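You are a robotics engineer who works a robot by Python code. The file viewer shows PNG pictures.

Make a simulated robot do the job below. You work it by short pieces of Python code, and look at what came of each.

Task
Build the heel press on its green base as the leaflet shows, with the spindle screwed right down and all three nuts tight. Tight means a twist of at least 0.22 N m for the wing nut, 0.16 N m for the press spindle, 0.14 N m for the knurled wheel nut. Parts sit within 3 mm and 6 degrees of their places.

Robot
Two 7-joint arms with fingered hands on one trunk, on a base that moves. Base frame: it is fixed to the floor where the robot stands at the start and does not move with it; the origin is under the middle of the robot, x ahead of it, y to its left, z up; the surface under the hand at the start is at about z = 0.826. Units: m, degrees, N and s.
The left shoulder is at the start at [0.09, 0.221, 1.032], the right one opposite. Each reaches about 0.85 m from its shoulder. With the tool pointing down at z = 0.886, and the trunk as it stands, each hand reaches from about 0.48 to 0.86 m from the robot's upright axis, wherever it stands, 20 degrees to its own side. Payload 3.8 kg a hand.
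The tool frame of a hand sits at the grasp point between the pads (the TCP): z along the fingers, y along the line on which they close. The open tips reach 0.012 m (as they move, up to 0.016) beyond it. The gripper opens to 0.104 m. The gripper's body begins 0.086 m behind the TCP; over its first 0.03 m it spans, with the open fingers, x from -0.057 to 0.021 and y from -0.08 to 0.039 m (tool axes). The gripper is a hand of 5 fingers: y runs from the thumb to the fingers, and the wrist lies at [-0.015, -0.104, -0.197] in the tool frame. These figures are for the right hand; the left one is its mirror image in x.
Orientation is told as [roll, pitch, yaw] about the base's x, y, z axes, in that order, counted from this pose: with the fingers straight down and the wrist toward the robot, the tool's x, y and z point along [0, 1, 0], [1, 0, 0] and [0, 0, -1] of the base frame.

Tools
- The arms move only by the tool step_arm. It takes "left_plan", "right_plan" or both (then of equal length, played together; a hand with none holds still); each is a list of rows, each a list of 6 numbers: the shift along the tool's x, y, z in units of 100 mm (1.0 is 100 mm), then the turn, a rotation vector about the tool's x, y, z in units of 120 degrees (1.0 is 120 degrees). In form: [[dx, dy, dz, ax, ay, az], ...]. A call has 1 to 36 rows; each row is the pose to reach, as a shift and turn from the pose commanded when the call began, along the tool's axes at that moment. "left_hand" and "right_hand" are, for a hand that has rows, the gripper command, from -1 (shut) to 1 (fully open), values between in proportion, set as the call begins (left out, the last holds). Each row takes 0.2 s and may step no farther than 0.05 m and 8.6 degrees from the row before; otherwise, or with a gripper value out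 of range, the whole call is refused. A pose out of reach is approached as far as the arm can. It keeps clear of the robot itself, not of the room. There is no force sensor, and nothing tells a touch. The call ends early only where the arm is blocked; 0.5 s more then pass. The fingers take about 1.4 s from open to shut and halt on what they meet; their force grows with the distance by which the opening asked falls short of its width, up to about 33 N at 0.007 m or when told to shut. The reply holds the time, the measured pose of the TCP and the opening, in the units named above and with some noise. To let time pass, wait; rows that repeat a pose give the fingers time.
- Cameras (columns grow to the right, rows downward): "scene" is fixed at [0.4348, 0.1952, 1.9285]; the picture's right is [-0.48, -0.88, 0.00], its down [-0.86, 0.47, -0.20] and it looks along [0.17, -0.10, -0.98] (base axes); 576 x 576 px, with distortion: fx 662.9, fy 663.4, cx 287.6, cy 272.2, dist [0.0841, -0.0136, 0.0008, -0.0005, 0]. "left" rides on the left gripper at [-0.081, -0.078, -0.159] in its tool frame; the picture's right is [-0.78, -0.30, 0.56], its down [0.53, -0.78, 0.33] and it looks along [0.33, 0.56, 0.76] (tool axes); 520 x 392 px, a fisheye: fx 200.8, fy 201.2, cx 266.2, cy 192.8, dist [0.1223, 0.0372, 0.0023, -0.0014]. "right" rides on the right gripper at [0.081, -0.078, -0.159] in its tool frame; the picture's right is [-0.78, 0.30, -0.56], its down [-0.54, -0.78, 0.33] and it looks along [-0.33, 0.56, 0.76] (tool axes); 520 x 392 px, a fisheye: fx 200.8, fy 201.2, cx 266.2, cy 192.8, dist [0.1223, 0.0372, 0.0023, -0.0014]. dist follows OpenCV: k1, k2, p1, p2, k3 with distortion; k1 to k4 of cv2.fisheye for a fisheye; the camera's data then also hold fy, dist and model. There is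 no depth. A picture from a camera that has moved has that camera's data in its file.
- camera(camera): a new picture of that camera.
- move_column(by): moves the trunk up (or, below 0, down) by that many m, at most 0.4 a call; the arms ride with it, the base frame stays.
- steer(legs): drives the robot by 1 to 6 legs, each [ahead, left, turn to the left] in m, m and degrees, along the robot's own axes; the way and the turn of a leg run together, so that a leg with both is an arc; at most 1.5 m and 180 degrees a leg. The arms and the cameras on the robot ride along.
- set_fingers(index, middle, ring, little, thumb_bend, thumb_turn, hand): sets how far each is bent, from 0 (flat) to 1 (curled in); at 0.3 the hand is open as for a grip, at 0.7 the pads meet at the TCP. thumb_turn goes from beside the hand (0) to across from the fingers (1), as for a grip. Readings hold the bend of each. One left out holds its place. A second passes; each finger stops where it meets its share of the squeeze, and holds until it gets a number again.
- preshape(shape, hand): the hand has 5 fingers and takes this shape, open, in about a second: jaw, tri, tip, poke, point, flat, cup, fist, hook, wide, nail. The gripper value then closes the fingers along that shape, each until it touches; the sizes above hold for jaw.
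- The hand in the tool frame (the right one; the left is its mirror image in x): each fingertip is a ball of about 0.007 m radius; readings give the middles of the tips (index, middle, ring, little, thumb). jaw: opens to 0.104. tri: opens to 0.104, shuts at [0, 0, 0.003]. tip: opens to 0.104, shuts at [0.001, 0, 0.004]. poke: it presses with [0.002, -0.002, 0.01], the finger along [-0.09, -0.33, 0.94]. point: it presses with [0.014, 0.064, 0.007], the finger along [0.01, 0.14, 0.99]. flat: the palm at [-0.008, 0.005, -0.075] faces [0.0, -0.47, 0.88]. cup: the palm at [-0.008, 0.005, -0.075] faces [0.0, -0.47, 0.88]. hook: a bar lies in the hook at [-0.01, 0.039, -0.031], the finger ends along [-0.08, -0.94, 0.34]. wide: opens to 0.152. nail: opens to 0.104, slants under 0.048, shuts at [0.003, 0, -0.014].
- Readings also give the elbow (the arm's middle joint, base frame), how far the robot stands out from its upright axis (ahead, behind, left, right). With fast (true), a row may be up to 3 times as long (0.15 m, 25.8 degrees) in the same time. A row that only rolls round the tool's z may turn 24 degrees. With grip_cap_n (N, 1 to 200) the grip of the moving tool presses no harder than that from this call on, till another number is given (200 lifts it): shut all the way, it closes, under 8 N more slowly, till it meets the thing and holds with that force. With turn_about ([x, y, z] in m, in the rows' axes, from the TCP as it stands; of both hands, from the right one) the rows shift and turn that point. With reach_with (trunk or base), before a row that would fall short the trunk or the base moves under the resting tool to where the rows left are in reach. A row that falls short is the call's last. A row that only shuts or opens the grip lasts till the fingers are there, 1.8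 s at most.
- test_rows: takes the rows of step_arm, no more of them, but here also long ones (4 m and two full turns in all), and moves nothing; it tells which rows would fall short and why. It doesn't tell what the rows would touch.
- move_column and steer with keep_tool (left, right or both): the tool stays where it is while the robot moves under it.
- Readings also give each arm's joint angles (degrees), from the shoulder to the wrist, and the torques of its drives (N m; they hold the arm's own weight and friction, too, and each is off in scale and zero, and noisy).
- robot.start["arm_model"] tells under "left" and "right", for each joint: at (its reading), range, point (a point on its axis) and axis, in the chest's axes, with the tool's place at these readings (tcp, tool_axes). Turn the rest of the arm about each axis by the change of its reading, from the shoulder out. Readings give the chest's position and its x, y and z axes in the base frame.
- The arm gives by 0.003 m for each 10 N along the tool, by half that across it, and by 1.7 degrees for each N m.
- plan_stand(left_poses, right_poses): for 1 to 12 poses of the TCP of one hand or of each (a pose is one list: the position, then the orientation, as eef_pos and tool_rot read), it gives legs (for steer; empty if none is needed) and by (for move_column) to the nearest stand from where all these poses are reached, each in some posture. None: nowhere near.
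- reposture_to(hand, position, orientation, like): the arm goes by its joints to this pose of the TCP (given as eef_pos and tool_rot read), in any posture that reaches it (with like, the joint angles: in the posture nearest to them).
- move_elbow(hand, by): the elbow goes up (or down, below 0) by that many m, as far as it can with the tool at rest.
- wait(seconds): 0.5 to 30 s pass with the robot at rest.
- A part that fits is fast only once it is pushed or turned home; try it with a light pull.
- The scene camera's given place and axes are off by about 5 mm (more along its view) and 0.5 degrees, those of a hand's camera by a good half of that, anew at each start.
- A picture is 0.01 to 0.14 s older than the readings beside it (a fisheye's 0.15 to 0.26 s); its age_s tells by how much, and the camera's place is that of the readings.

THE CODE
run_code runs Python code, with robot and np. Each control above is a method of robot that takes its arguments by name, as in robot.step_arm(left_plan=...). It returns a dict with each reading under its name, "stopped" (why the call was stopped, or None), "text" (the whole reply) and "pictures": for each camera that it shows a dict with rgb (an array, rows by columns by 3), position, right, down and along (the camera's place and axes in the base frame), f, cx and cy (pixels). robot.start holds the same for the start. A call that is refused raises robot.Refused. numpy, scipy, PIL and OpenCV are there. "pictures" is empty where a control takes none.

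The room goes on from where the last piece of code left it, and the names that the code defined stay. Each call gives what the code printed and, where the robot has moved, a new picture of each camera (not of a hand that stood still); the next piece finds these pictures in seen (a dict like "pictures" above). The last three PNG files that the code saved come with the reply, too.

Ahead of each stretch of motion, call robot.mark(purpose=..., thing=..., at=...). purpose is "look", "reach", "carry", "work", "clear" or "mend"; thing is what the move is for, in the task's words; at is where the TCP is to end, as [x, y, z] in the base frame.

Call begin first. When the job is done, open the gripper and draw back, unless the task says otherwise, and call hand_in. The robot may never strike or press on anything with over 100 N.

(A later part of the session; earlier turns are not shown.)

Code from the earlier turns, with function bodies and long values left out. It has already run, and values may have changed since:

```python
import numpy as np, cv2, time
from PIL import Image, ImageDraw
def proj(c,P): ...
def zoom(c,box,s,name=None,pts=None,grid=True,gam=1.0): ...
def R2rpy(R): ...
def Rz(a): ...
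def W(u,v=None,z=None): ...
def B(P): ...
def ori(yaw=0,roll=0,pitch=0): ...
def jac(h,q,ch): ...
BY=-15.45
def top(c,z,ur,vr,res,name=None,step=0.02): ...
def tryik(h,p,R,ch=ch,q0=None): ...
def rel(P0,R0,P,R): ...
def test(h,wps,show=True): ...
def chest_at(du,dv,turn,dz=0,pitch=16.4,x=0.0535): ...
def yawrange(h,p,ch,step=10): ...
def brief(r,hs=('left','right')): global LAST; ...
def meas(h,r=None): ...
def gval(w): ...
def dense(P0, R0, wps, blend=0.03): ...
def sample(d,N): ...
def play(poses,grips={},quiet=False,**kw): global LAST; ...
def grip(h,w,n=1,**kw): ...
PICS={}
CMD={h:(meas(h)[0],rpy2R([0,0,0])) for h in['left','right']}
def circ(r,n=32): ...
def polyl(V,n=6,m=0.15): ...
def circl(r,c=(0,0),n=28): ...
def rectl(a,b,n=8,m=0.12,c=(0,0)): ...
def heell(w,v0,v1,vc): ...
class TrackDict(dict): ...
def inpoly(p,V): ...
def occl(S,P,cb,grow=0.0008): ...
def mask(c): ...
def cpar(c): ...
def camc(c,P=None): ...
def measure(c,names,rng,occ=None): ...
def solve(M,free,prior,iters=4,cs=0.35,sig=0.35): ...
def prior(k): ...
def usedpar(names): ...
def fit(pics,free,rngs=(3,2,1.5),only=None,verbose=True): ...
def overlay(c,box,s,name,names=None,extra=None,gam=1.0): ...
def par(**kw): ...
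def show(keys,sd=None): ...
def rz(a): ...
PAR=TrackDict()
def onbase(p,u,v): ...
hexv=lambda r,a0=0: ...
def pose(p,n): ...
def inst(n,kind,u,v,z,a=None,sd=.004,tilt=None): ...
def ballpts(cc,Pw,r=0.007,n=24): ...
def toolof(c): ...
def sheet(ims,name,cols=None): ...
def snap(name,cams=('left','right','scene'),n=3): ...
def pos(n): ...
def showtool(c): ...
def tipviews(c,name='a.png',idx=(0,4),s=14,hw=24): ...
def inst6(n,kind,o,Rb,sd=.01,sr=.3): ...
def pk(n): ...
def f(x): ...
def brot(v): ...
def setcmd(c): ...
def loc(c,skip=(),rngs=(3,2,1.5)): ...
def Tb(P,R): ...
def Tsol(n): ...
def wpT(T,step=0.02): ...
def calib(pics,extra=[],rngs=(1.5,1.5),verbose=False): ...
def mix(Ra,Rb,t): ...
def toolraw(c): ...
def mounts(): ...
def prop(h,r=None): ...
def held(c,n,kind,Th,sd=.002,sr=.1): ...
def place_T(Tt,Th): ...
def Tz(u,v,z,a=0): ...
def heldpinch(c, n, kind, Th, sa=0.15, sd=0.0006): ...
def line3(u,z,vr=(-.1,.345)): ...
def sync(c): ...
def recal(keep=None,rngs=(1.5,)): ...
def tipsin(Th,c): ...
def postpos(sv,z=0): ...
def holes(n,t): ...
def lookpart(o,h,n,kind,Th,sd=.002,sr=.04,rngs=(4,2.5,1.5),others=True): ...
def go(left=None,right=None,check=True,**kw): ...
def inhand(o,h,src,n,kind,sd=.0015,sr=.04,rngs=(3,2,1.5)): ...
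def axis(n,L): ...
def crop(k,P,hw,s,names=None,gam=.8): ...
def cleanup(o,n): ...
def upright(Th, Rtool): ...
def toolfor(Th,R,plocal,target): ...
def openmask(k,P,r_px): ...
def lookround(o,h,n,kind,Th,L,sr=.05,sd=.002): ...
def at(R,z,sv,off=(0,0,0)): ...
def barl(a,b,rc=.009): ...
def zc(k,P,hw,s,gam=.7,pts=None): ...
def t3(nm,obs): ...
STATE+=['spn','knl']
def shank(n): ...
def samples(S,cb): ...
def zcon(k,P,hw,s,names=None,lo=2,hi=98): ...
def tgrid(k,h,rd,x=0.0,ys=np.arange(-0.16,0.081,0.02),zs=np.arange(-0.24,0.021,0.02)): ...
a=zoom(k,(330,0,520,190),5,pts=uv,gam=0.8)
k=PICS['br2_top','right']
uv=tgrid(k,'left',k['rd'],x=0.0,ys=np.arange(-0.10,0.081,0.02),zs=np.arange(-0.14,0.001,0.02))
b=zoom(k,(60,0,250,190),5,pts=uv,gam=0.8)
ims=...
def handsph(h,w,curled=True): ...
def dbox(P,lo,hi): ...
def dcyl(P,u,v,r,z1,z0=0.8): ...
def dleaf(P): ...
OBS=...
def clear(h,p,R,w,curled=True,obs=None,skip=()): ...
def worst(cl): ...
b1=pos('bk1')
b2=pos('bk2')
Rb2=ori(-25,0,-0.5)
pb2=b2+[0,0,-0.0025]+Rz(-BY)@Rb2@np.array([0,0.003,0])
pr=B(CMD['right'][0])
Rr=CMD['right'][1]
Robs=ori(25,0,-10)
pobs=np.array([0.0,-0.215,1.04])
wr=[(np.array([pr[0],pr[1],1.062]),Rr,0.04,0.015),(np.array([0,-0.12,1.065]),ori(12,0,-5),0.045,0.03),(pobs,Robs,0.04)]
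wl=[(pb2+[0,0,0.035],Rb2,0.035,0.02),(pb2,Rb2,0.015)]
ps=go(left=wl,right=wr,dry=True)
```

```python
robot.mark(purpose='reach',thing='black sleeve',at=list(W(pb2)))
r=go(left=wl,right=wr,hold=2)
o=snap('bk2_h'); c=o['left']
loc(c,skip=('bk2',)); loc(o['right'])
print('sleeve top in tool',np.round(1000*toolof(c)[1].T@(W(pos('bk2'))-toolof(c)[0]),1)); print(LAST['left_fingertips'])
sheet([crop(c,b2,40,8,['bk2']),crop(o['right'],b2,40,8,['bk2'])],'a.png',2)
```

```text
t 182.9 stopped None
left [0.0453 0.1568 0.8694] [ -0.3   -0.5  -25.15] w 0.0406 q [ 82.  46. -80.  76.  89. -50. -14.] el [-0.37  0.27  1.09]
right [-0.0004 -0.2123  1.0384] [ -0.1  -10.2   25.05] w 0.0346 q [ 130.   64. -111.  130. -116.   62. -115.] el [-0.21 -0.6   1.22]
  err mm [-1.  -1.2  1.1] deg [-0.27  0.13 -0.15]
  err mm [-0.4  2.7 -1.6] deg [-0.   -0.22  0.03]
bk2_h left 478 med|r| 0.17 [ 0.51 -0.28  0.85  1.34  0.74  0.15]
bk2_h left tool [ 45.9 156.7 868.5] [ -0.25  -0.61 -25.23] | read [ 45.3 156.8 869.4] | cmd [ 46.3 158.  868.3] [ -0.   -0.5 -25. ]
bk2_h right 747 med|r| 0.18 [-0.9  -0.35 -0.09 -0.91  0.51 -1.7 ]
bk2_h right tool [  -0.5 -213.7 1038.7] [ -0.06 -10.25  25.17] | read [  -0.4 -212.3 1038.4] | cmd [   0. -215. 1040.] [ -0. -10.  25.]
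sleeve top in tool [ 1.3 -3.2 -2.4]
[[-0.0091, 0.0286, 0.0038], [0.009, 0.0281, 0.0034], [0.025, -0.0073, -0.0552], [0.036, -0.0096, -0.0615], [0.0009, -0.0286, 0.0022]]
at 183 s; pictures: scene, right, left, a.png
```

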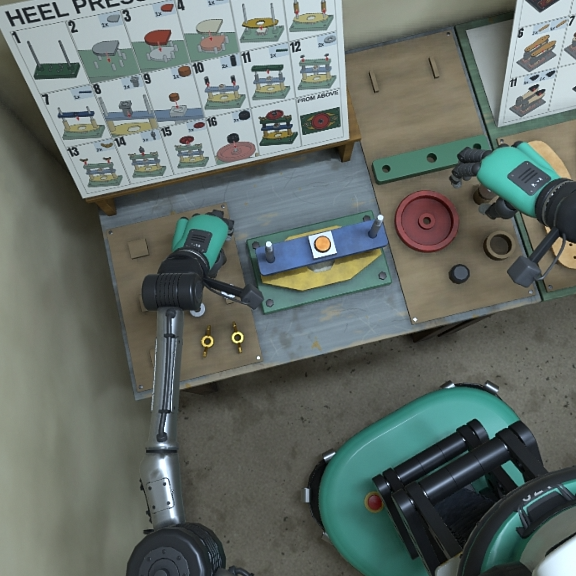

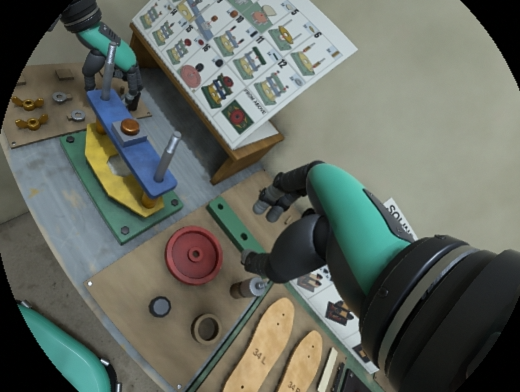

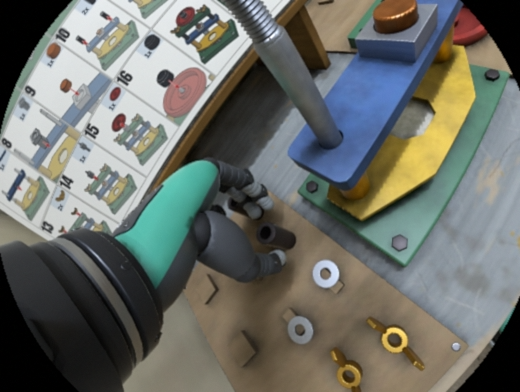

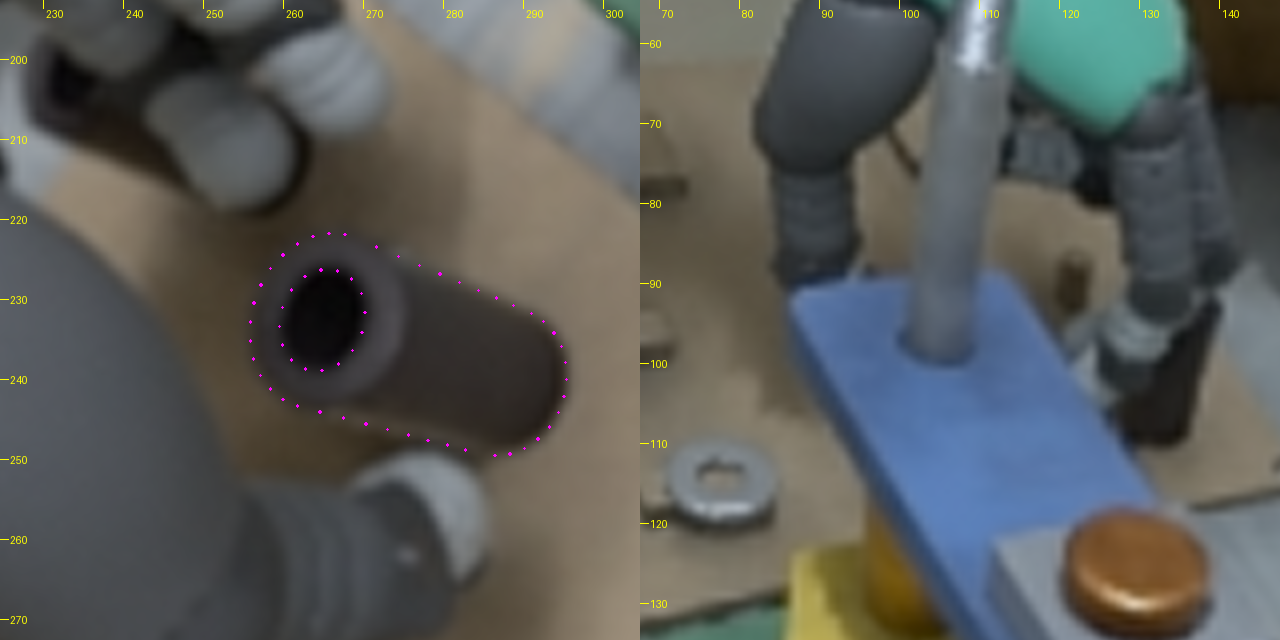

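```python
sync(c)
r=grip('left',0.0,n=6,grip_cap_n=8)
o=snap('bk2_g'); c=o['left']
loc(c,skip=('bk2',)); loc(o['right'])
Th_k=inhand(o,'left','bk2','bkH','black')
print(np.round(Th_k,4)); tipsin(Th_k,c)
a=zoom(c,(205,0,305,70),9,gam=0.9)
sheet([crop(c,b2,35,9,['bkH']),a],'a.png',2)
```

```text
t 185.7 stopped None
left [0.0454 0.1568 0.8693] [ -0.3   -0.5  -25.15] w 0.0116 q [ 82.  46. -80.  76.  89. -50. -14.] el [-0.37  0.27  1.09]
  err mm [-0.3  0.1  0.5] deg [0.   0.07 0.05]
bk2_g left 466 med|r| 0.18 [ 0.36 -0.53  0.74  1.25  0.57 -0.02]
bk2_g left tool [ 46.1 156.6 868.8] [ -0.26  -0.62 -25.22] | read [ 45.4 156.8 869.3] | cmd [ 45.7 156.7 868.8] [ -0.27  -0.57 -25.2 ]
bk2_g right 754 med|r| 0.19 [-0.61 -0.18 -0.16 -1.31  0.38 -1.29]
bk2_g right tool [  -0.5 -213.9 1038.9] [ -0.05 -10.22  25.1 ] | read [  -0.2 -212.2 1038.5] | cmd [   0. -215. 1040.] [ -0. -10.  25.]
bk2_g left tool [ 46.1 156.6 868.8] [ -0.26  -0.62 -25.22] | read [ 45.4 156.8 869.3] | cmd [ 45.7 156.7 868.8] [ -0.27  -0.57 -25.2 ]
bk2_g left 29 med|r| 0.06 [ 0.36 -0.53  0.74  1.25  0.58 -0.02]
bk2_g right 1 med|r| 0.00 [-0.64 -0.19 -0.1  -1.36  0.36 -1.32]
bk2_g scene 1 med|r| 0.00 [0 0 0 0 0 0]
bkH_u 45.30±0.81; bkH_v 157.80±0.27; bkH_z 871.96±1.13; bkH_tx 1.63±0.34; bkH_ty 1.48±0.54; bkH_a 0.00±2.29
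[[ 0.4264  0.9043 -0.0193  0.0007]
 [ 0.9039 -0.4252  0.0463 -0.0012]
 [ 0.0336 -0.0372 -0.9987 -0.0032]
 [ 0.      0.      0.      1.    ]]
tips in part [array([  5.5, -13.9,  -7.4]), array([16.3,  0.1, -6.3]), array([-14.2,   5.9,  -6.4])]
at 186 s; pictures: scene, left, a.png
```

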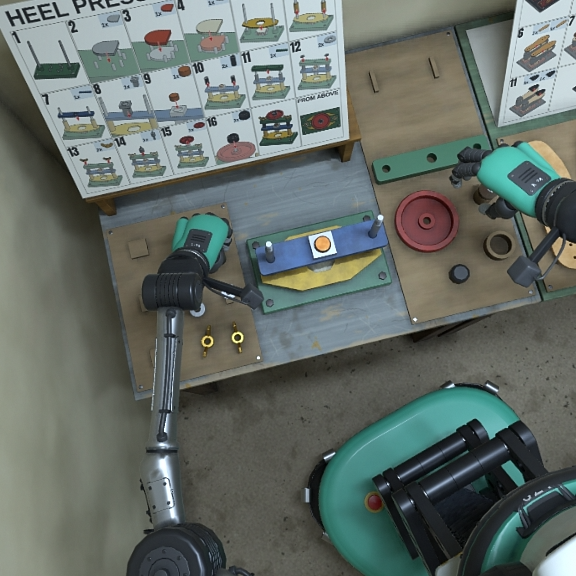

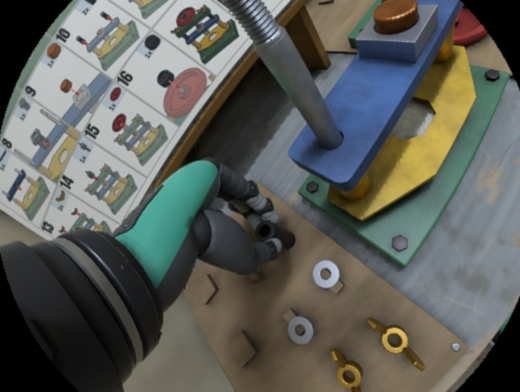

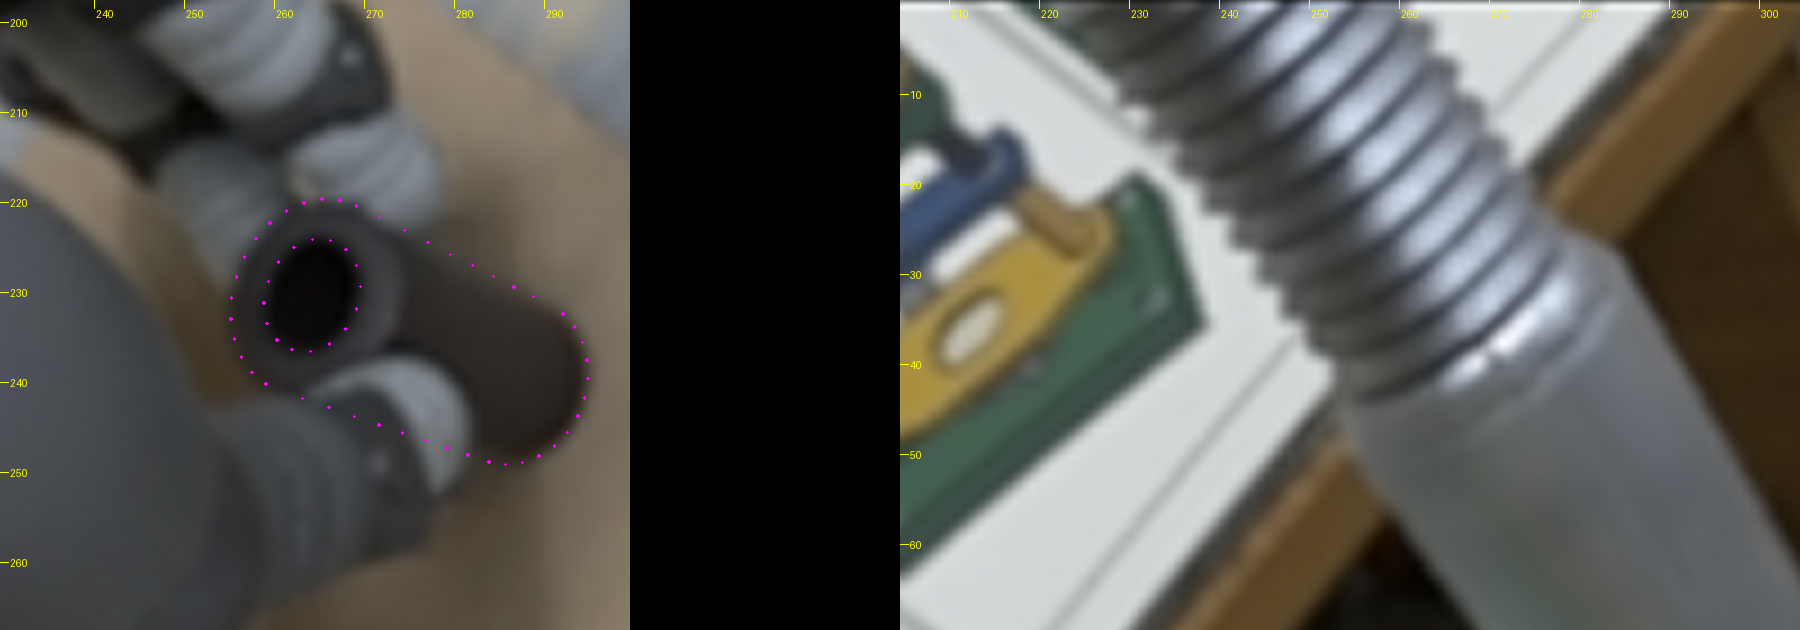

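```python
STATE.remove('bk2'); sync(c)
p0=B(CMD['left'][0]); R0=CMD['left'][1]
Rh=Rz(10)@upright(Th_k,R0)
tgt=postpos(1,PAR['zT']+0.006); print(tgt)
ph=toolfor(Th_k,Rh,[0,0,-0.046],tgt); print(ph,R2rpy(Rh)-[0,0,BY])
wl=[(p0+[0,0,0.022],R0,0.010,0.005),(np.array([p0[0]-0.008,p0[1]-0.012,1.05]),mix(R0,Rh,0.7),0.045,0.04),(ph+[0.002,0.004,0.012],Rh,0.035,0.012),(ph,Rh,0.012)]
ps=go(left=wl,dry=True)
for (P,R) in ps['left']:
    bt=B(P+R@(Th_k@[0,0,-0.046,1])[:3]); print(np.round(B(P)*1000),worst(clear('left',B(P),R,0.012)),np.round(bt*1000))
```

```text
[-0.0013  0.0791  1.0347]
[-0.0002  0.078   1.0776] [ -1.107   -2.6529 -15.1678]
10 rows; every row is in reach
left fingertips at the last pose, as now bent (base frame): [[0.646, 0.096, 1.073], [0.658, 0.109, 1.074], [0.649, 0.136, 1.141], [0.655, 0.146, 1.146], [0.628, 0.118, 1.073]]
[ 46. 157. 879.] ('yel', 36.2, 'fing') [ 44. 159. 836.]
[ 46. 157. 889.] ('yel', 38.9, 'fing') [ 44. 159. 846.]
[ 45. 156. 906.] ('yel', 46.9, 'fing') [ 43. 158. 863.]
[ 43. 153. 943.] ('blue', 44.0, 'fing') [ 41. 155. 900.]
[ 41. 149. 988.] ('blue', 58.5, 'fing') [ 39. 151. 945.]
[  37.  144. 1032.] ('postL', 58.3, 'fing') [ 36. 145. 989.]
[  27.  125. 1061.] ('postL', 46.3, 'thumb') [  25.  127. 1018.]
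[  12.  100. 1078.] ('postL', 41.4, 'thumb') [  11.  101. 1036.]
[   2.   83. 1087.] ('postL', 46.3, 'thumb') [   1.   84. 1044.]
[  -0.   78. 1078.] ('postL', 37.4, 'thumb') [  -1.   79. 1035.]
at 186 s; pictures: scene
```

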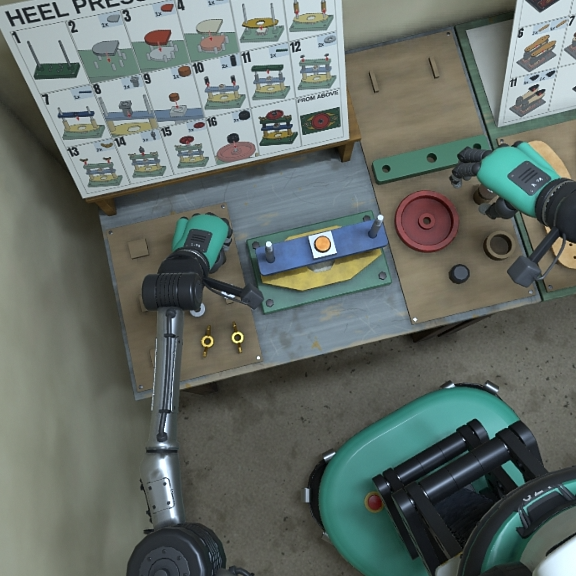

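```python
robot.mark(purpose='carry',thing='black sleeve',at=list(W(ph)))
r=go(left=wl,hold=2)
o=snap('bk2_top'); c=o['left']
loc(c); loc(o['right'])
Th2,tp,bt=lookround(o,'left','bkH','black',Th_k,0.046)
P=postpos(1,1.05)
sheet([crop(c,P,40,8,['bkH','thrL']),crop(o['right'],P,40,8,['bkH','thrL'])],'a.png',2)
```

```text
t 188.2 stopped None
left [-0.0008  0.0787  1.0766] [ -1.1   -2.9  -15.15] w 0.0116 q [103.  50. -76.  99.  84. -69.  20.] el [-0.38  0.28  1.17]
  err mm [-0.7  0.7 -1. ] deg [-0.06 -0.24  0.02]
bk2_top left 727 med|r| 0.17 [ 0.03 -0.27  0.24 -0.41 -0.04  0.61]
bk2_top left tool [  -0.2   78.9 1077. ] [ -1.16  -2.91 -15.23] | read [  -0.8   78.7 1076.6] | cmd [  -0.2   78.  1077.6] [ -1.11  -2.65 -15.17]
bk2_top right 784 med|r| 0.16 [-0.73 -0.29 -0.13 -1.61  0.36 -1.37]
bk2_top right tool [  -0.4 -213.7 1038.7] [ -0.05 -10.2   25.1 ] | read [  -0.1 -212.2 1038.4] | cmd [   0. -215. 1040.] [ -0. -10.  25.]
bk2_top left tool [  -0.3   78.9 1077. ] [ -1.16  -2.91 -15.23] | read [  -0.8   78.7 1076.6] | cmd [  -0.2   78.  1077.6] [ -1.11  -2.65 -15.17]
bk2_top left 29 med|r| 0.09 [ 0.03 -0.26  0.23 -0.39 -0.07  0.61]
bk2_top right 36 med|r| 0.12 [-0.72 -0.3  -0.14 -1.62  0.35 -1.36]
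bk2_top scene 29 med|r| 0.61 [0 0 0 0 0 0]
bkH_u -0.61±0.19; bkH_v 80.34±0.17; bkH_z 1079.49±0.15; bkH_tx 0.27±0.29; bkH_ty 0.53±0.31; bkH_a 0.01±2.86
top [  -0.61   80.34 1079.49] bottom [  -0.85   80.46 1033.49] tilt(u,v of top) [ 0.3  -0.15]
tips in part [array([  4.7, -14.1,  -6.6]), array([15.6, -0.1, -5.5]), array([-15. ,   5.7,  -5.9])]
at 188 s; pictures: scene, left, a.png
```

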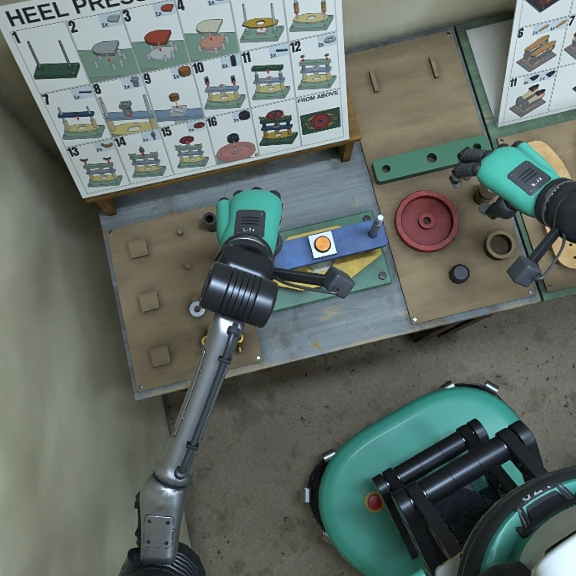

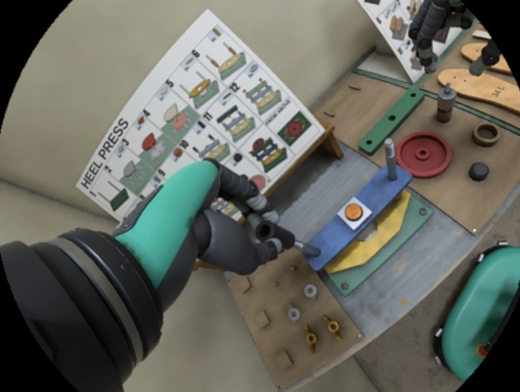

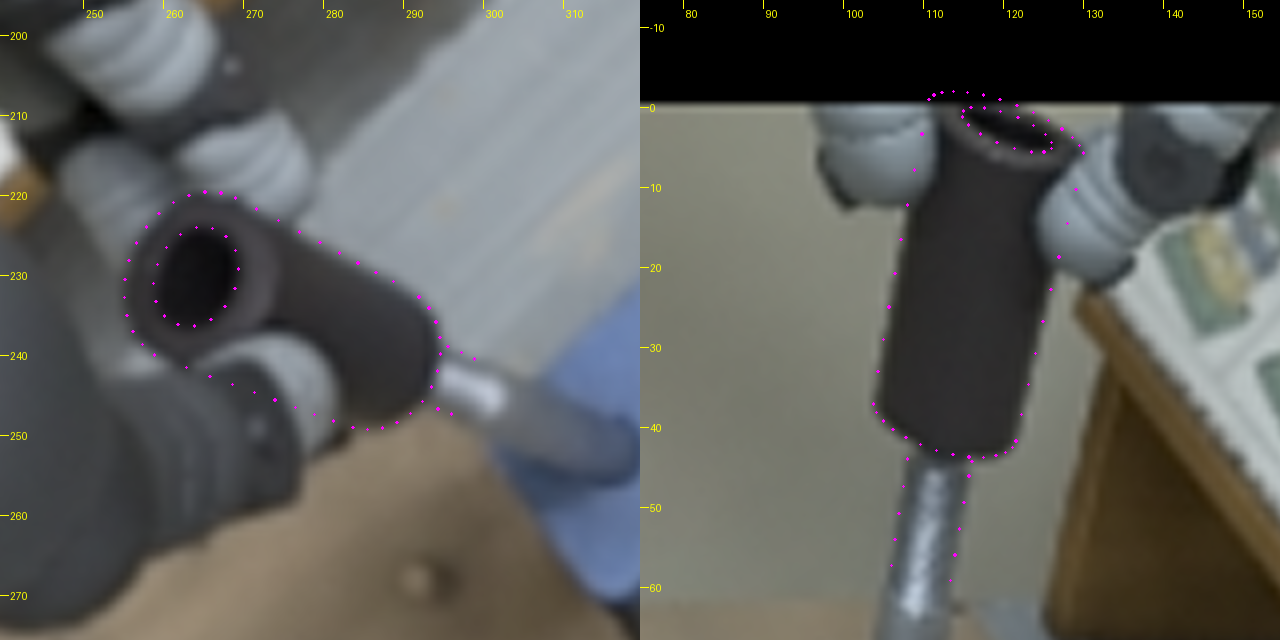

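```python
sync(c); Th_k=Th2
Rh=CMD['left'][1]
pA=toolfor(Th_k,Rh,[0,0,-0.046],postpos(1,1.031)); pB=pA+[0,0,-0.012]; pC=pA+[0,0,-0.046]
robot.mark(purpose='carry',thing='black sleeve',at=list(W(pA+[0,0,-0.091])))
print(LAST['left_joint torques'])
r=go(left=[(pA,Rh,0.003,0.001),(pB,Rh,0.005,0),(pC,Rh,0.010)],hold=1)
print(LAST['left_joint torques'])
o=snap('bk2_in'); c=o['left']
loc(c); loc(o['right'])
Th2,tp,bt=lookround(o,'left','bkH','black',Th_k,0.046)
P=postpos(1,1.01)
sheet([crop(c,P,40,8,['bkH','thrL']),crop(o['right'],P,40,8,['bkH','thrL'])],'a.png',2)
```

```text
[12.46, -1.43, 8.68, -0.91, -0.19, 0.78, -0.11]
t 190.0 stopped None
left [-0.0006  0.0774  1.0294] [ -1.1   -2.9  -15.15] w 0.0116 q [100.  52. -80. 102.  80. -63.  22.] el [-0.38  0.29  1.16]
  err mm [ 0.1 -0.2  0.8] deg [ 0.04 -0.    0.05]
[12.13, -0.78, 8.83, -0.13, -0.27, 0.82, -0.05]
bk2_in left 717 med|r| 0.17 [-0.8   0.34  0.   -0.64  1.47  2.32]
bk2_in left tool [  -0.8   76.8 1029.1] [ -1.21  -2.82 -15.3 ] | read [  -0.6   77.4 1029.4] | cmd [  -0.7   77.6 1028.6] [ -1.14  -2.91 -15.2 ]
bk2_in right 773 med|r| 0.16 [-0.7  -0.14 -0.31 -0.98  0.66 -1.36]
bk2_in right tool [  -0.4 -213.8 1039. ] [ -0.05 -10.25  25.11] | read [  -0.1 -212.2 1038.5] | cmd [   0. -215. 1040.] [ -0. -10.  25.]
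bk2_in left tool [  -0.8   76.8 1029.1] [ -1.21  -2.82 -15.3 ] | read [  -0.6   77.4 1029.4] | cmd [  -0.7   77.6 1028.6] [ -1.14  -2.91 -15.2 ]
bk2_in left 26 med|r| 0.12 [-0.8   0.35  0.   -0.64  1.47  2.31]
bk2_in right 55 med|r| 0.12 [-0.67 -0.16 -0.3  -1.06  0.6  -1.34]
bk2_in scene 27 med|r| 0.77 [0 0 0 0 0 0]
bkH_u -1.40±0.22; bkH_v 78.03±0.21; bkH_z 1031.40±0.16; bkH_tx 0.74±0.34; bkH_ty -0.59±0.37; bkH_a -0.01±2.86
top [  -1.4    78.03 1031.4 ] bottom [ -1.25  78.72 985.41] tilt(u,v of top) [-0.19 -0.86]
tips in part [array([  4.9, -14. ,  -6.3]), array([15.7,  0. , -5.5]), array([-14.8,   5.8,  -5.6])]
at 190 s; pictures: scene, left, a.png
```

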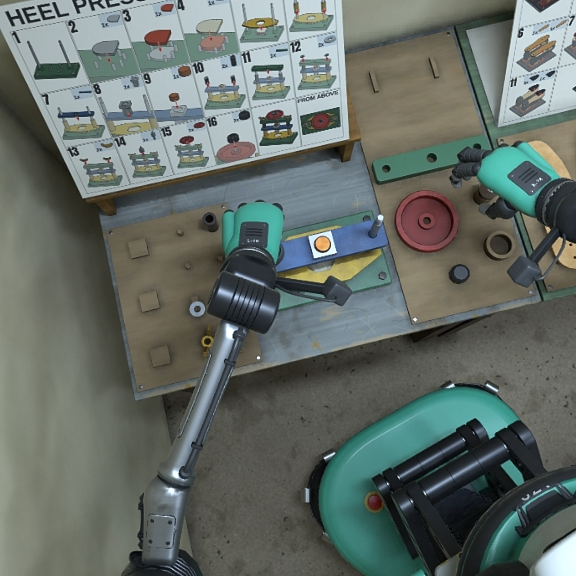

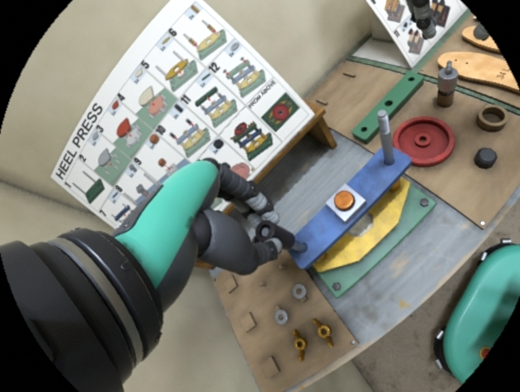

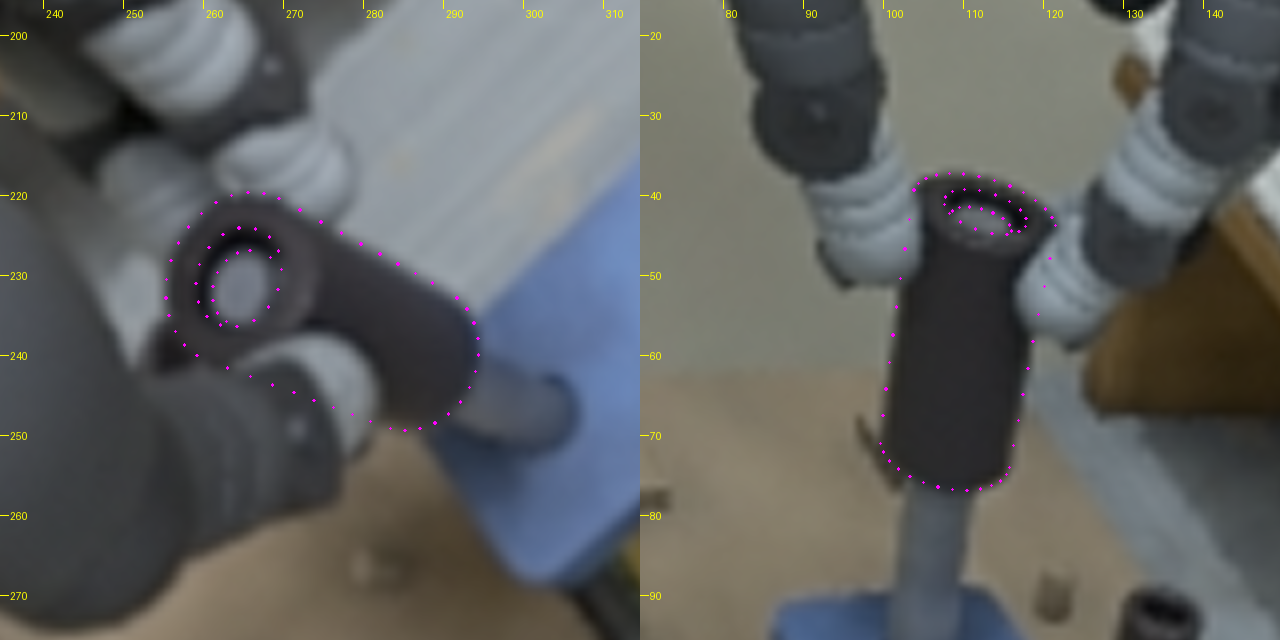

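```python
sync(c); Rh=CMD['left'][1]
p=B(CMD['left'][0]); pD=p+[0.0,0.0008,-0.0455]
r=go(left=[(pD+[0,0,0.004],Rh,0.012,0),(pD,Rh,0.004)],hold=0)
print(LAST['left_joint torques'])
robot.mark(purpose='clear',thing='black sleeve',at=list(W(pD+[0.01,0.05,0.02])))
r=grip('left',0.036,n=2)
Rb1=ori(38,-13,-1.5)
pb1=b1+[0,0,-0.0025]+Rz(-BY)@Rb1@np.array([0.0005,0.002,0])
OBS['bkL']=lambda P:dcyl(P,-0.0013,0.079,0.0107,0.985)
OBS['bk1']=lambda P:dcyl(P,b1[0],b1[1],0.0107,0.871)
wl=[(pD+[0.008,0.04,0.012],Rh,0.02,0.02),(np.array([0.06,0.165,0.96]),ori(20,-13,-2),0.035,0.03),(pb1+[-0.008,0.002,0.03],Rb1,0.03,0.012),(pb1,Rb1,0.012)]
ps=go(left=wl,dry=True)
for (P,R) in ps['left']: print(np.round(B(P)*1000),{k:v for k,v in clear('left',B(P),R,0.036).items() if v[0]<25})
```

```text
t 191.5 stopped None
left [-0.0002  0.0784  0.9831] [ -1.1   -2.9  -15.15] w 0.0115 q [ 95.  53. -81. 103.  76. -59.  23.] el [-0.39  0.29  1.14]
  err mm [ 0.6  0.6 -0.6] deg [ 0.05 -0.06  0.09]
[12.83, -0.1, 8.86, 0.15, -0.26, 0.73, -0.05]
t 193.2 stopped None
left [-0.0002  0.0784  0.9836] [ -1.1   -2.9  -15.15] w 0.0336 q [ 95.  53. -81. 103.  76. -59.  23.] el [-0.39  0.29  1.14]
  err mm [ 0.6  0.6 -0.1] deg [ 0.05 -0.06  0.09]
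13 rows; every row is in reach
left fingertips at the last pose, as now bent (base frame): [[0.792, 0.164, 0.867], [0.786, 0.179, 0.863], [0.744, 0.193, 0.917], [0.738, 0.204, 0.92], [0.742, 0.152, 0.864]]
[  3.  95. 989.] {'postL': (14.3, 'fing'), 'bkL': (9.6, 'fing')}
[  8. 113. 992.] {'postL': (24.3, 'fing'), 'bkL': (20.0, 'fing')}
[ 14. 122. 991.] {}
[ 24. 133. 985.] {}
[ 35. 142. 977.] {}
[ 46. 152. 969.] {}
[ 56. 159. 960.] {}
[ 71. 164. 941.] {}
[ 86. 164. 916.] {}
[ 95. 163. 900.] {'shelf': (17.4, 'fing'), 'leaf': (23.4, 'fing'), 'bk1': (22.0, 'fing')}
[ 99. 162. 890.] {'shelf': (13.3, 'fing'), 'leaf': (19.9, 'fing'), 'bk1': (14.9, 'fing')}
[102. 162. 879.] {'shelf': (10.3, 'fing'), 'leaf': (21.4, 'fing'), 'bk1': (8.0, 'thumb')}
[105. 161. 868.] {'postL': (20.6, 'wrist'), 'shelf': (9.9, 'fing'), 'leaf': (21.5, 'fing'), 'bk1': (5.7, 'thumb')}
at 193 s; pictures: scene, left
```

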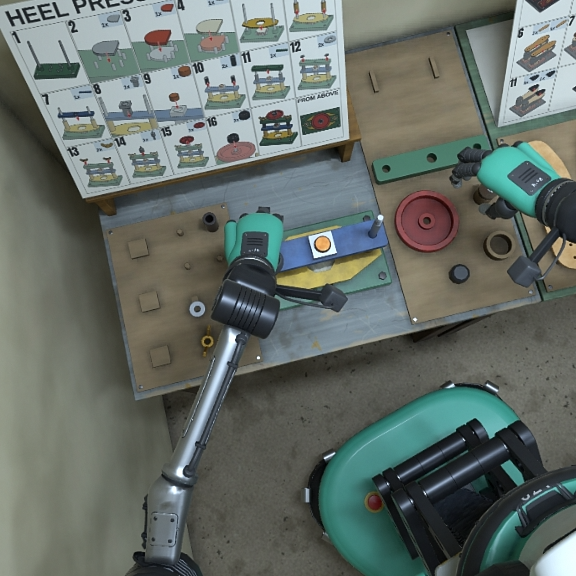

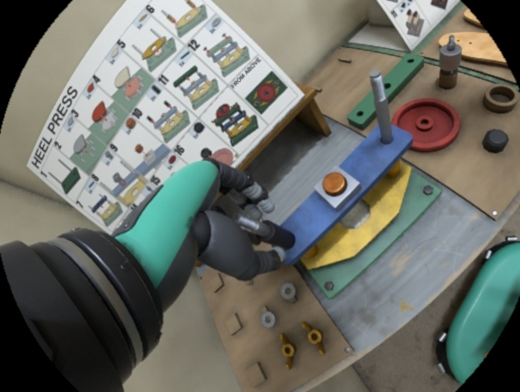

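```python
cleanup(o,'bkH')
robot.mark(purpose='reach',thing='black sleeve',at=list(W(pb1)))
r=go(left=wl,hold=2)
o=snap('bk1_h'); c=o['left']
loc(c,skip=('bk1',)); loc(o['right'])
print('sleeve top in tool',np.round(1000*toolof(c)[1].T@(W(pos('bk1'))-toolof(c)[0]),1)); print(LAST['left_fingertips'])
inst('bkLP','black',-0.0013,0.079,0.985,sd=0.003)
for k in o.values(): k['sol']=k['sol']+['bkLP']
sd,M=fit([c,o['right']],pk('bkLP'),(3,2,1.5),only=['bkLP']); show(pk('bkLP'),sd); STATE.append('bkLP')
sheet([crop(c,b1,40,8,['bk1']),crop(o['right'],postpos(1,0.97),40,8,['bkLP'])],'a.png',2)
```

```text
t 196.6 stopped None
left [0.1047 0.1624 0.8681] [-12.8   -1.4   37.85] w 0.0336 q [ 86.  37. -86.  75.  49. -58.  76.] el [-0.33  0.24  1.09]
  err mm [-0.2  1.4 -0.1] deg [ 0.1   0.2  -0.14]
bk1_h left 163 med|r| 0.20 [ 0.29  0.54 -1.52 -0.24  0.63 -0.17]
bk1_h left tool [104.6 162.1 868.6] [-12.86  -1.45  37.9 ] | read [104.7 162.4 868.1] | cmd [104.9 161.  868.2] [-13.   -1.5  38. ]
bk1_h right 727 med|r| 0.19 [-0.65 -0.27 -0.39 -1.48  0.55 -1.29]
bk1_h right tool [  -0.8 -214.2 1038.6] [ -0.05 -10.22  25.09] | read [  -0.4 -212.6 1038.1] | cmd [   0. -215. 1040.] [ -0. -10.  25.]
sleeve top in tool [-2.  -2.4 -1.9]
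[[-0.0076, 0.0256, 0.0046], [0.0091, 0.0242, 0.0041], [0.0253, -0.0073, -0.055], [0.0365, -0.0086, -0.0619], [-0.0002, -0.0258, 0.0036]]
bk1_h left 1 med|r| 0.00 [ 0.29  0.54 -1.52 -0.24  0.63 -0.17]
bk1_h right 39 med|r| 0.10 [-0.65 -0.27 -0.39 -1.48  0.55 -1.29]
bkLP_u -1.71±0.61; bkLP_v 78.91±1.31; bkLP_z 986.01±1.12
at 197 s; pictures: scene, left, a.png
```

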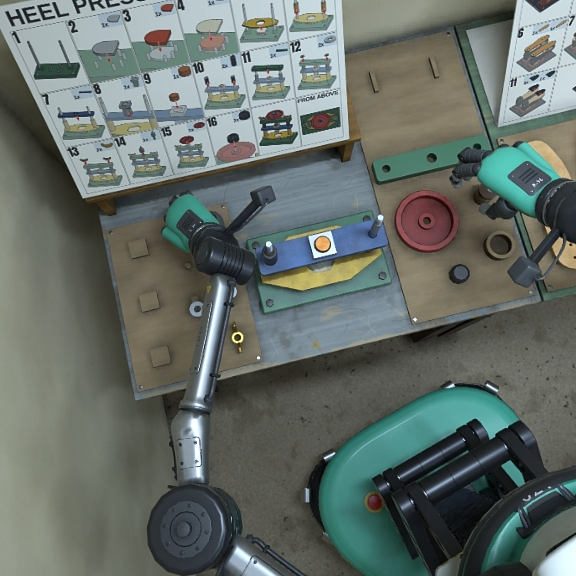

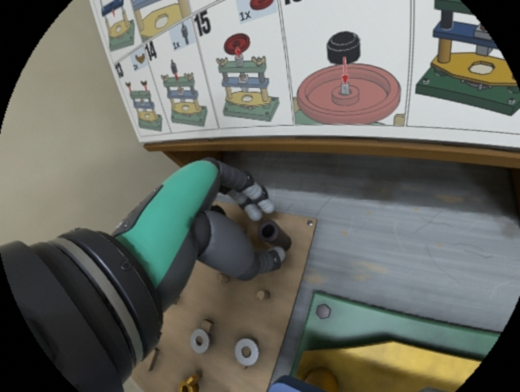

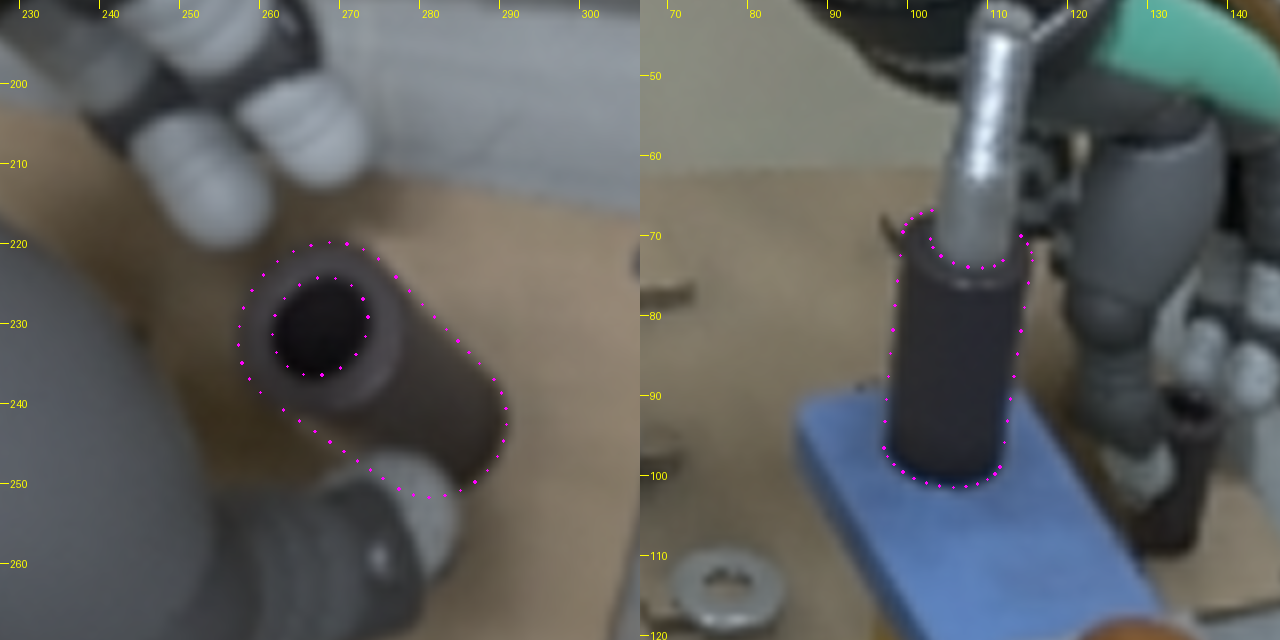

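```python
sync(c)
P,R=CMD['left']; 
r=play({'left':[(P+R@np.array([-0.001,0,0]),R)]*6},{'left':gval(0.0)},grip_cap_n=8)
o=snap('bk1_g',n=6); c=o['left']
loc(c,skip=('bk1',)); loc(o['right'])
Th_k=inhand(o,'left','bk1','bkH','black')
print(np.round(Th_k,4)); tipsin(Th_k,c)
crop(c,b1,35,9,['bkH']).save('a.png')
zoom(c,(120,0,420,145),6,'b.png',grid=False)
zoom(c,(400,0,520,145),6,'c.png',grid=False)
```

```text
t 198.3 stopped None
left [0.1046 0.1612 0.8683] [-12.8   -1.4   37.85] w 0.0107 q [ 86.  37. -86.  75.  49. -58.  76.] el [-0.33  0.24  1.09]
  err mm [-0.7 -0.2 -0.4] deg [ 0.01  0.04 -0.03]
bk1_g left 165 med|r| 0.18 [ 1.68 -0.34  0.53  0.75  1.35 -1.66]
bk1_g left tool [105.2 161.2 868. ] [-12.89  -1.37  37.91] | read [104.6 161.2 868.3] | cmd [105.2 161.4 868.7] [-12.83  -1.43  37.88]
bk1_g right 746 med|r| 0.17 [-0.58 -0.32 -0.08 -1.51  0.3  -1.39]
bk1_g right tool [  -0.6 -214.2 1038.5] [ -0.04 -10.21  25.1 ] | read [  -0.5 -212.6 1038.2] | cmd [   0. -215. 1040.] [ -0. -10.  25.]
bk1_g left tool [105.2 161.2 868. ] [-12.89  -1.37  37.91] | read [104.6 161.2 868.3] | cmd [105.2 161.4 868.7] [-12.83  -1.43  37.88]
bk1_g left 28 med|r| 0.15 [ 1.68 -0.34  0.53  0.75  1.35 -1.66]
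bk1_g right 53 med|r| 0.27 [-0.63 -0.31 -0.04 -1.48  0.36 -1.38]
bk1_g scene 1 med|r| 0.00 [0 0 0 0 0 0]
bkH_u 105.07±0.24; bkH_v 159.19±0.35; bkH_z 870.87±0.56; bkH_tx 0.15±0.37; bkH_ty 0.54±0.40; bkH_a -0.00±2.29
[[-0.5926  0.7718 -0.2306 -0.0022]
 [ 0.7885  0.6143  0.0296 -0.0013]
 [ 0.1645 -0.1643 -0.9726 -0.0025]
 [ 0.      0.      0.      1.    ]]
tips in part [array([15.1,  1.6, -5.4]), array([ 5.1, 12.9, -8.1]), array([-13.9,  -9.1,  -6.8])]
at 198 s; pictures: scene, left, a.png, b.png, c.png
```

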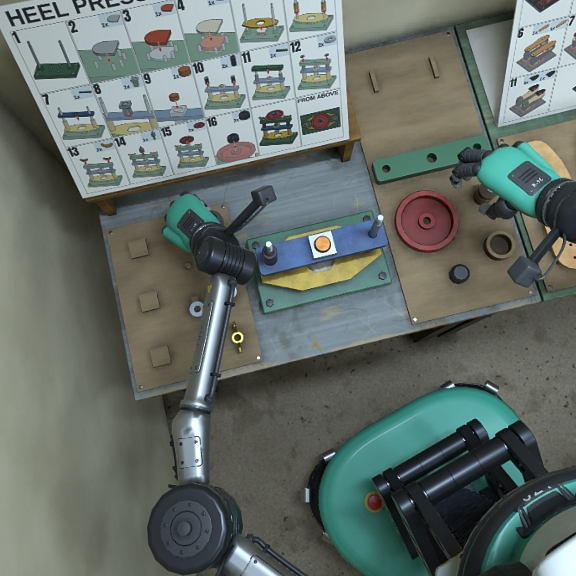

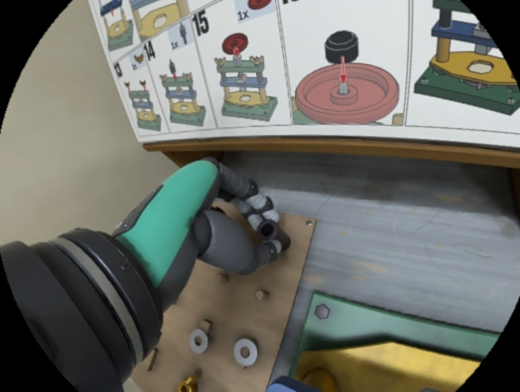

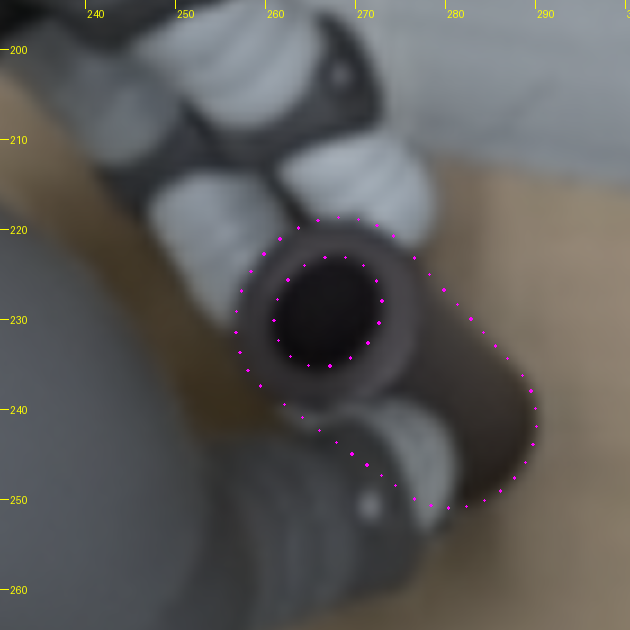

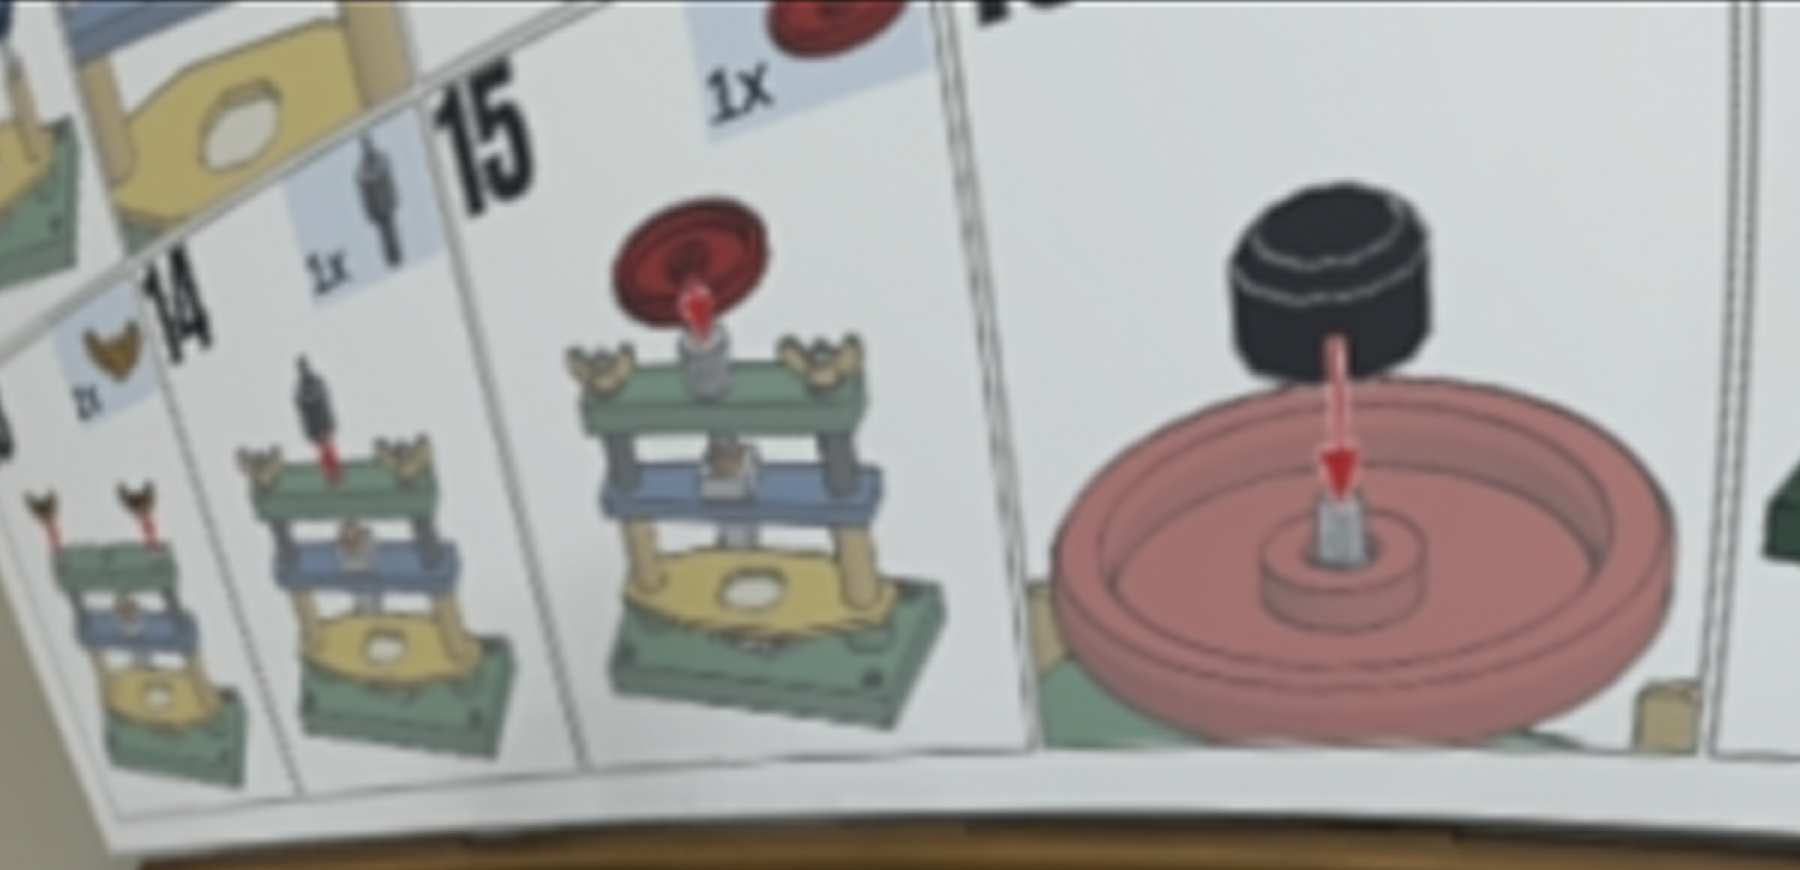

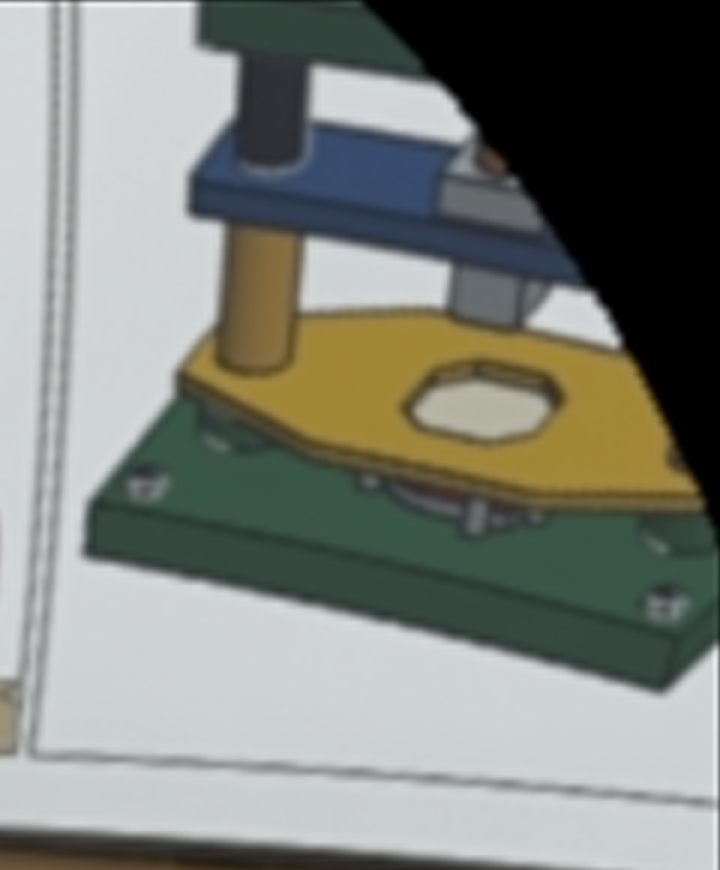

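```python
STATE.remove('bk1'); OBS.pop('bk1'); sync(c)
p0=B(CMD['left'][0]); R0=CMD['left'][1]
Rh=Rz(-28)@upright(Th_k,R0)
tgt=postpos(-1,PAR['zT']+0.006); print(tgt)
ph=toolfor(Th_k,Rh,[0,0,-0.046],tgt); print(ph,R2rpy(Rh)-[0,0,BY])
wl=[(p0+[0,0,0.020],R0,0.009,0.004),(np.array([0.06,0.15,0.97]),mix(R0,Rh,0.15),0.04,0.03),(np.array([0.03,0.115,1.10]),mix(R0,Rh,0.4),0.045,0.04),(ph+[0.001,0.008,0.02],Rh,0.045,0.015),(ph,Rh,0.012)]
ps=go(left=wl,dry=True)
for (P,R) in ps['left']:
    bt=B(P+R@(Th_k@[0,0,-0.046,1])[:3]); print(np.round(B(P)*1000),worst(clear('left',B(P),R,0.012)),np.round(bt*1000), round(float(OBS['postL'](bt[None])[0]-0.011)*1000))
```

```text
[-0.001  -0.0809  1.0347]
[ 0.0001 -0.0791  1.0778] [-13.3386  -1.6978   9.8982]
15 rows; every row is in reach
left fingertips at the last pose, as now bent (base frame): [[0.611, -0.054, 1.074], [0.613, -0.038, 1.071], [0.596, -0.005, 1.129], [0.596, 0.007, 1.133], [0.583, -0.041, 1.073]]
[105. 161. 877.] ('shelf', 12.0, 'fing') [104. 159. 834.] 116
[105. 161. 885.] ('shelf', 12.0, 'fing') [104. 159. 842.] 116
[ 99. 160. 898.] ('shelf', 17.4, 'fing') [ 99. 158. 855.] 111
[ 84. 156. 926.] ('blue', 34.0, 'thumb') [ 84. 154. 883.] 96
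[ 66. 151. 960.] ('bkL', 33.9, 'thumb') [ 66. 149. 917.] 80
[ 53. 142. 998.] ('postL', 26.4, 'thumb') [ 53. 141. 955.] 65
[  44.  131. 1039.] ('postL', 29.8, 'thumb') [ 43. 130. 996.] 50
[  34.  118. 1079.] ('postL', 49.4, 'thumb') [  34.  116. 1036.] 35
[  25.   83. 1099.] ('postL', 59.4, 'thumb') [  24.   81. 1056.] 22
[  18.   40. 1099.] ('postL', 66.9, 'fing') [  17.   38. 1056.] 36
[  12.   -3. 1099.] ('postR', 86.5, 'thumb') [  11.   -5. 1055.] 72
[   5.  -43. 1098.] ('postR', 63.8, 'thumb') [   4.  -45. 1055.] 110
[   2.  -67. 1096.] ('postR', 56.4, 'thumb') [   1.  -69. 1053.] 133
[   1.  -75. 1088.] ('postR', 47.9, 'thumb') [  -1.  -77. 1045.] 140
[   0.  -79. 1078.] ('postR', 38.0, 'thumb') [  -1.  -81. 1035.] 143
at 198 s; pictures: scene
```

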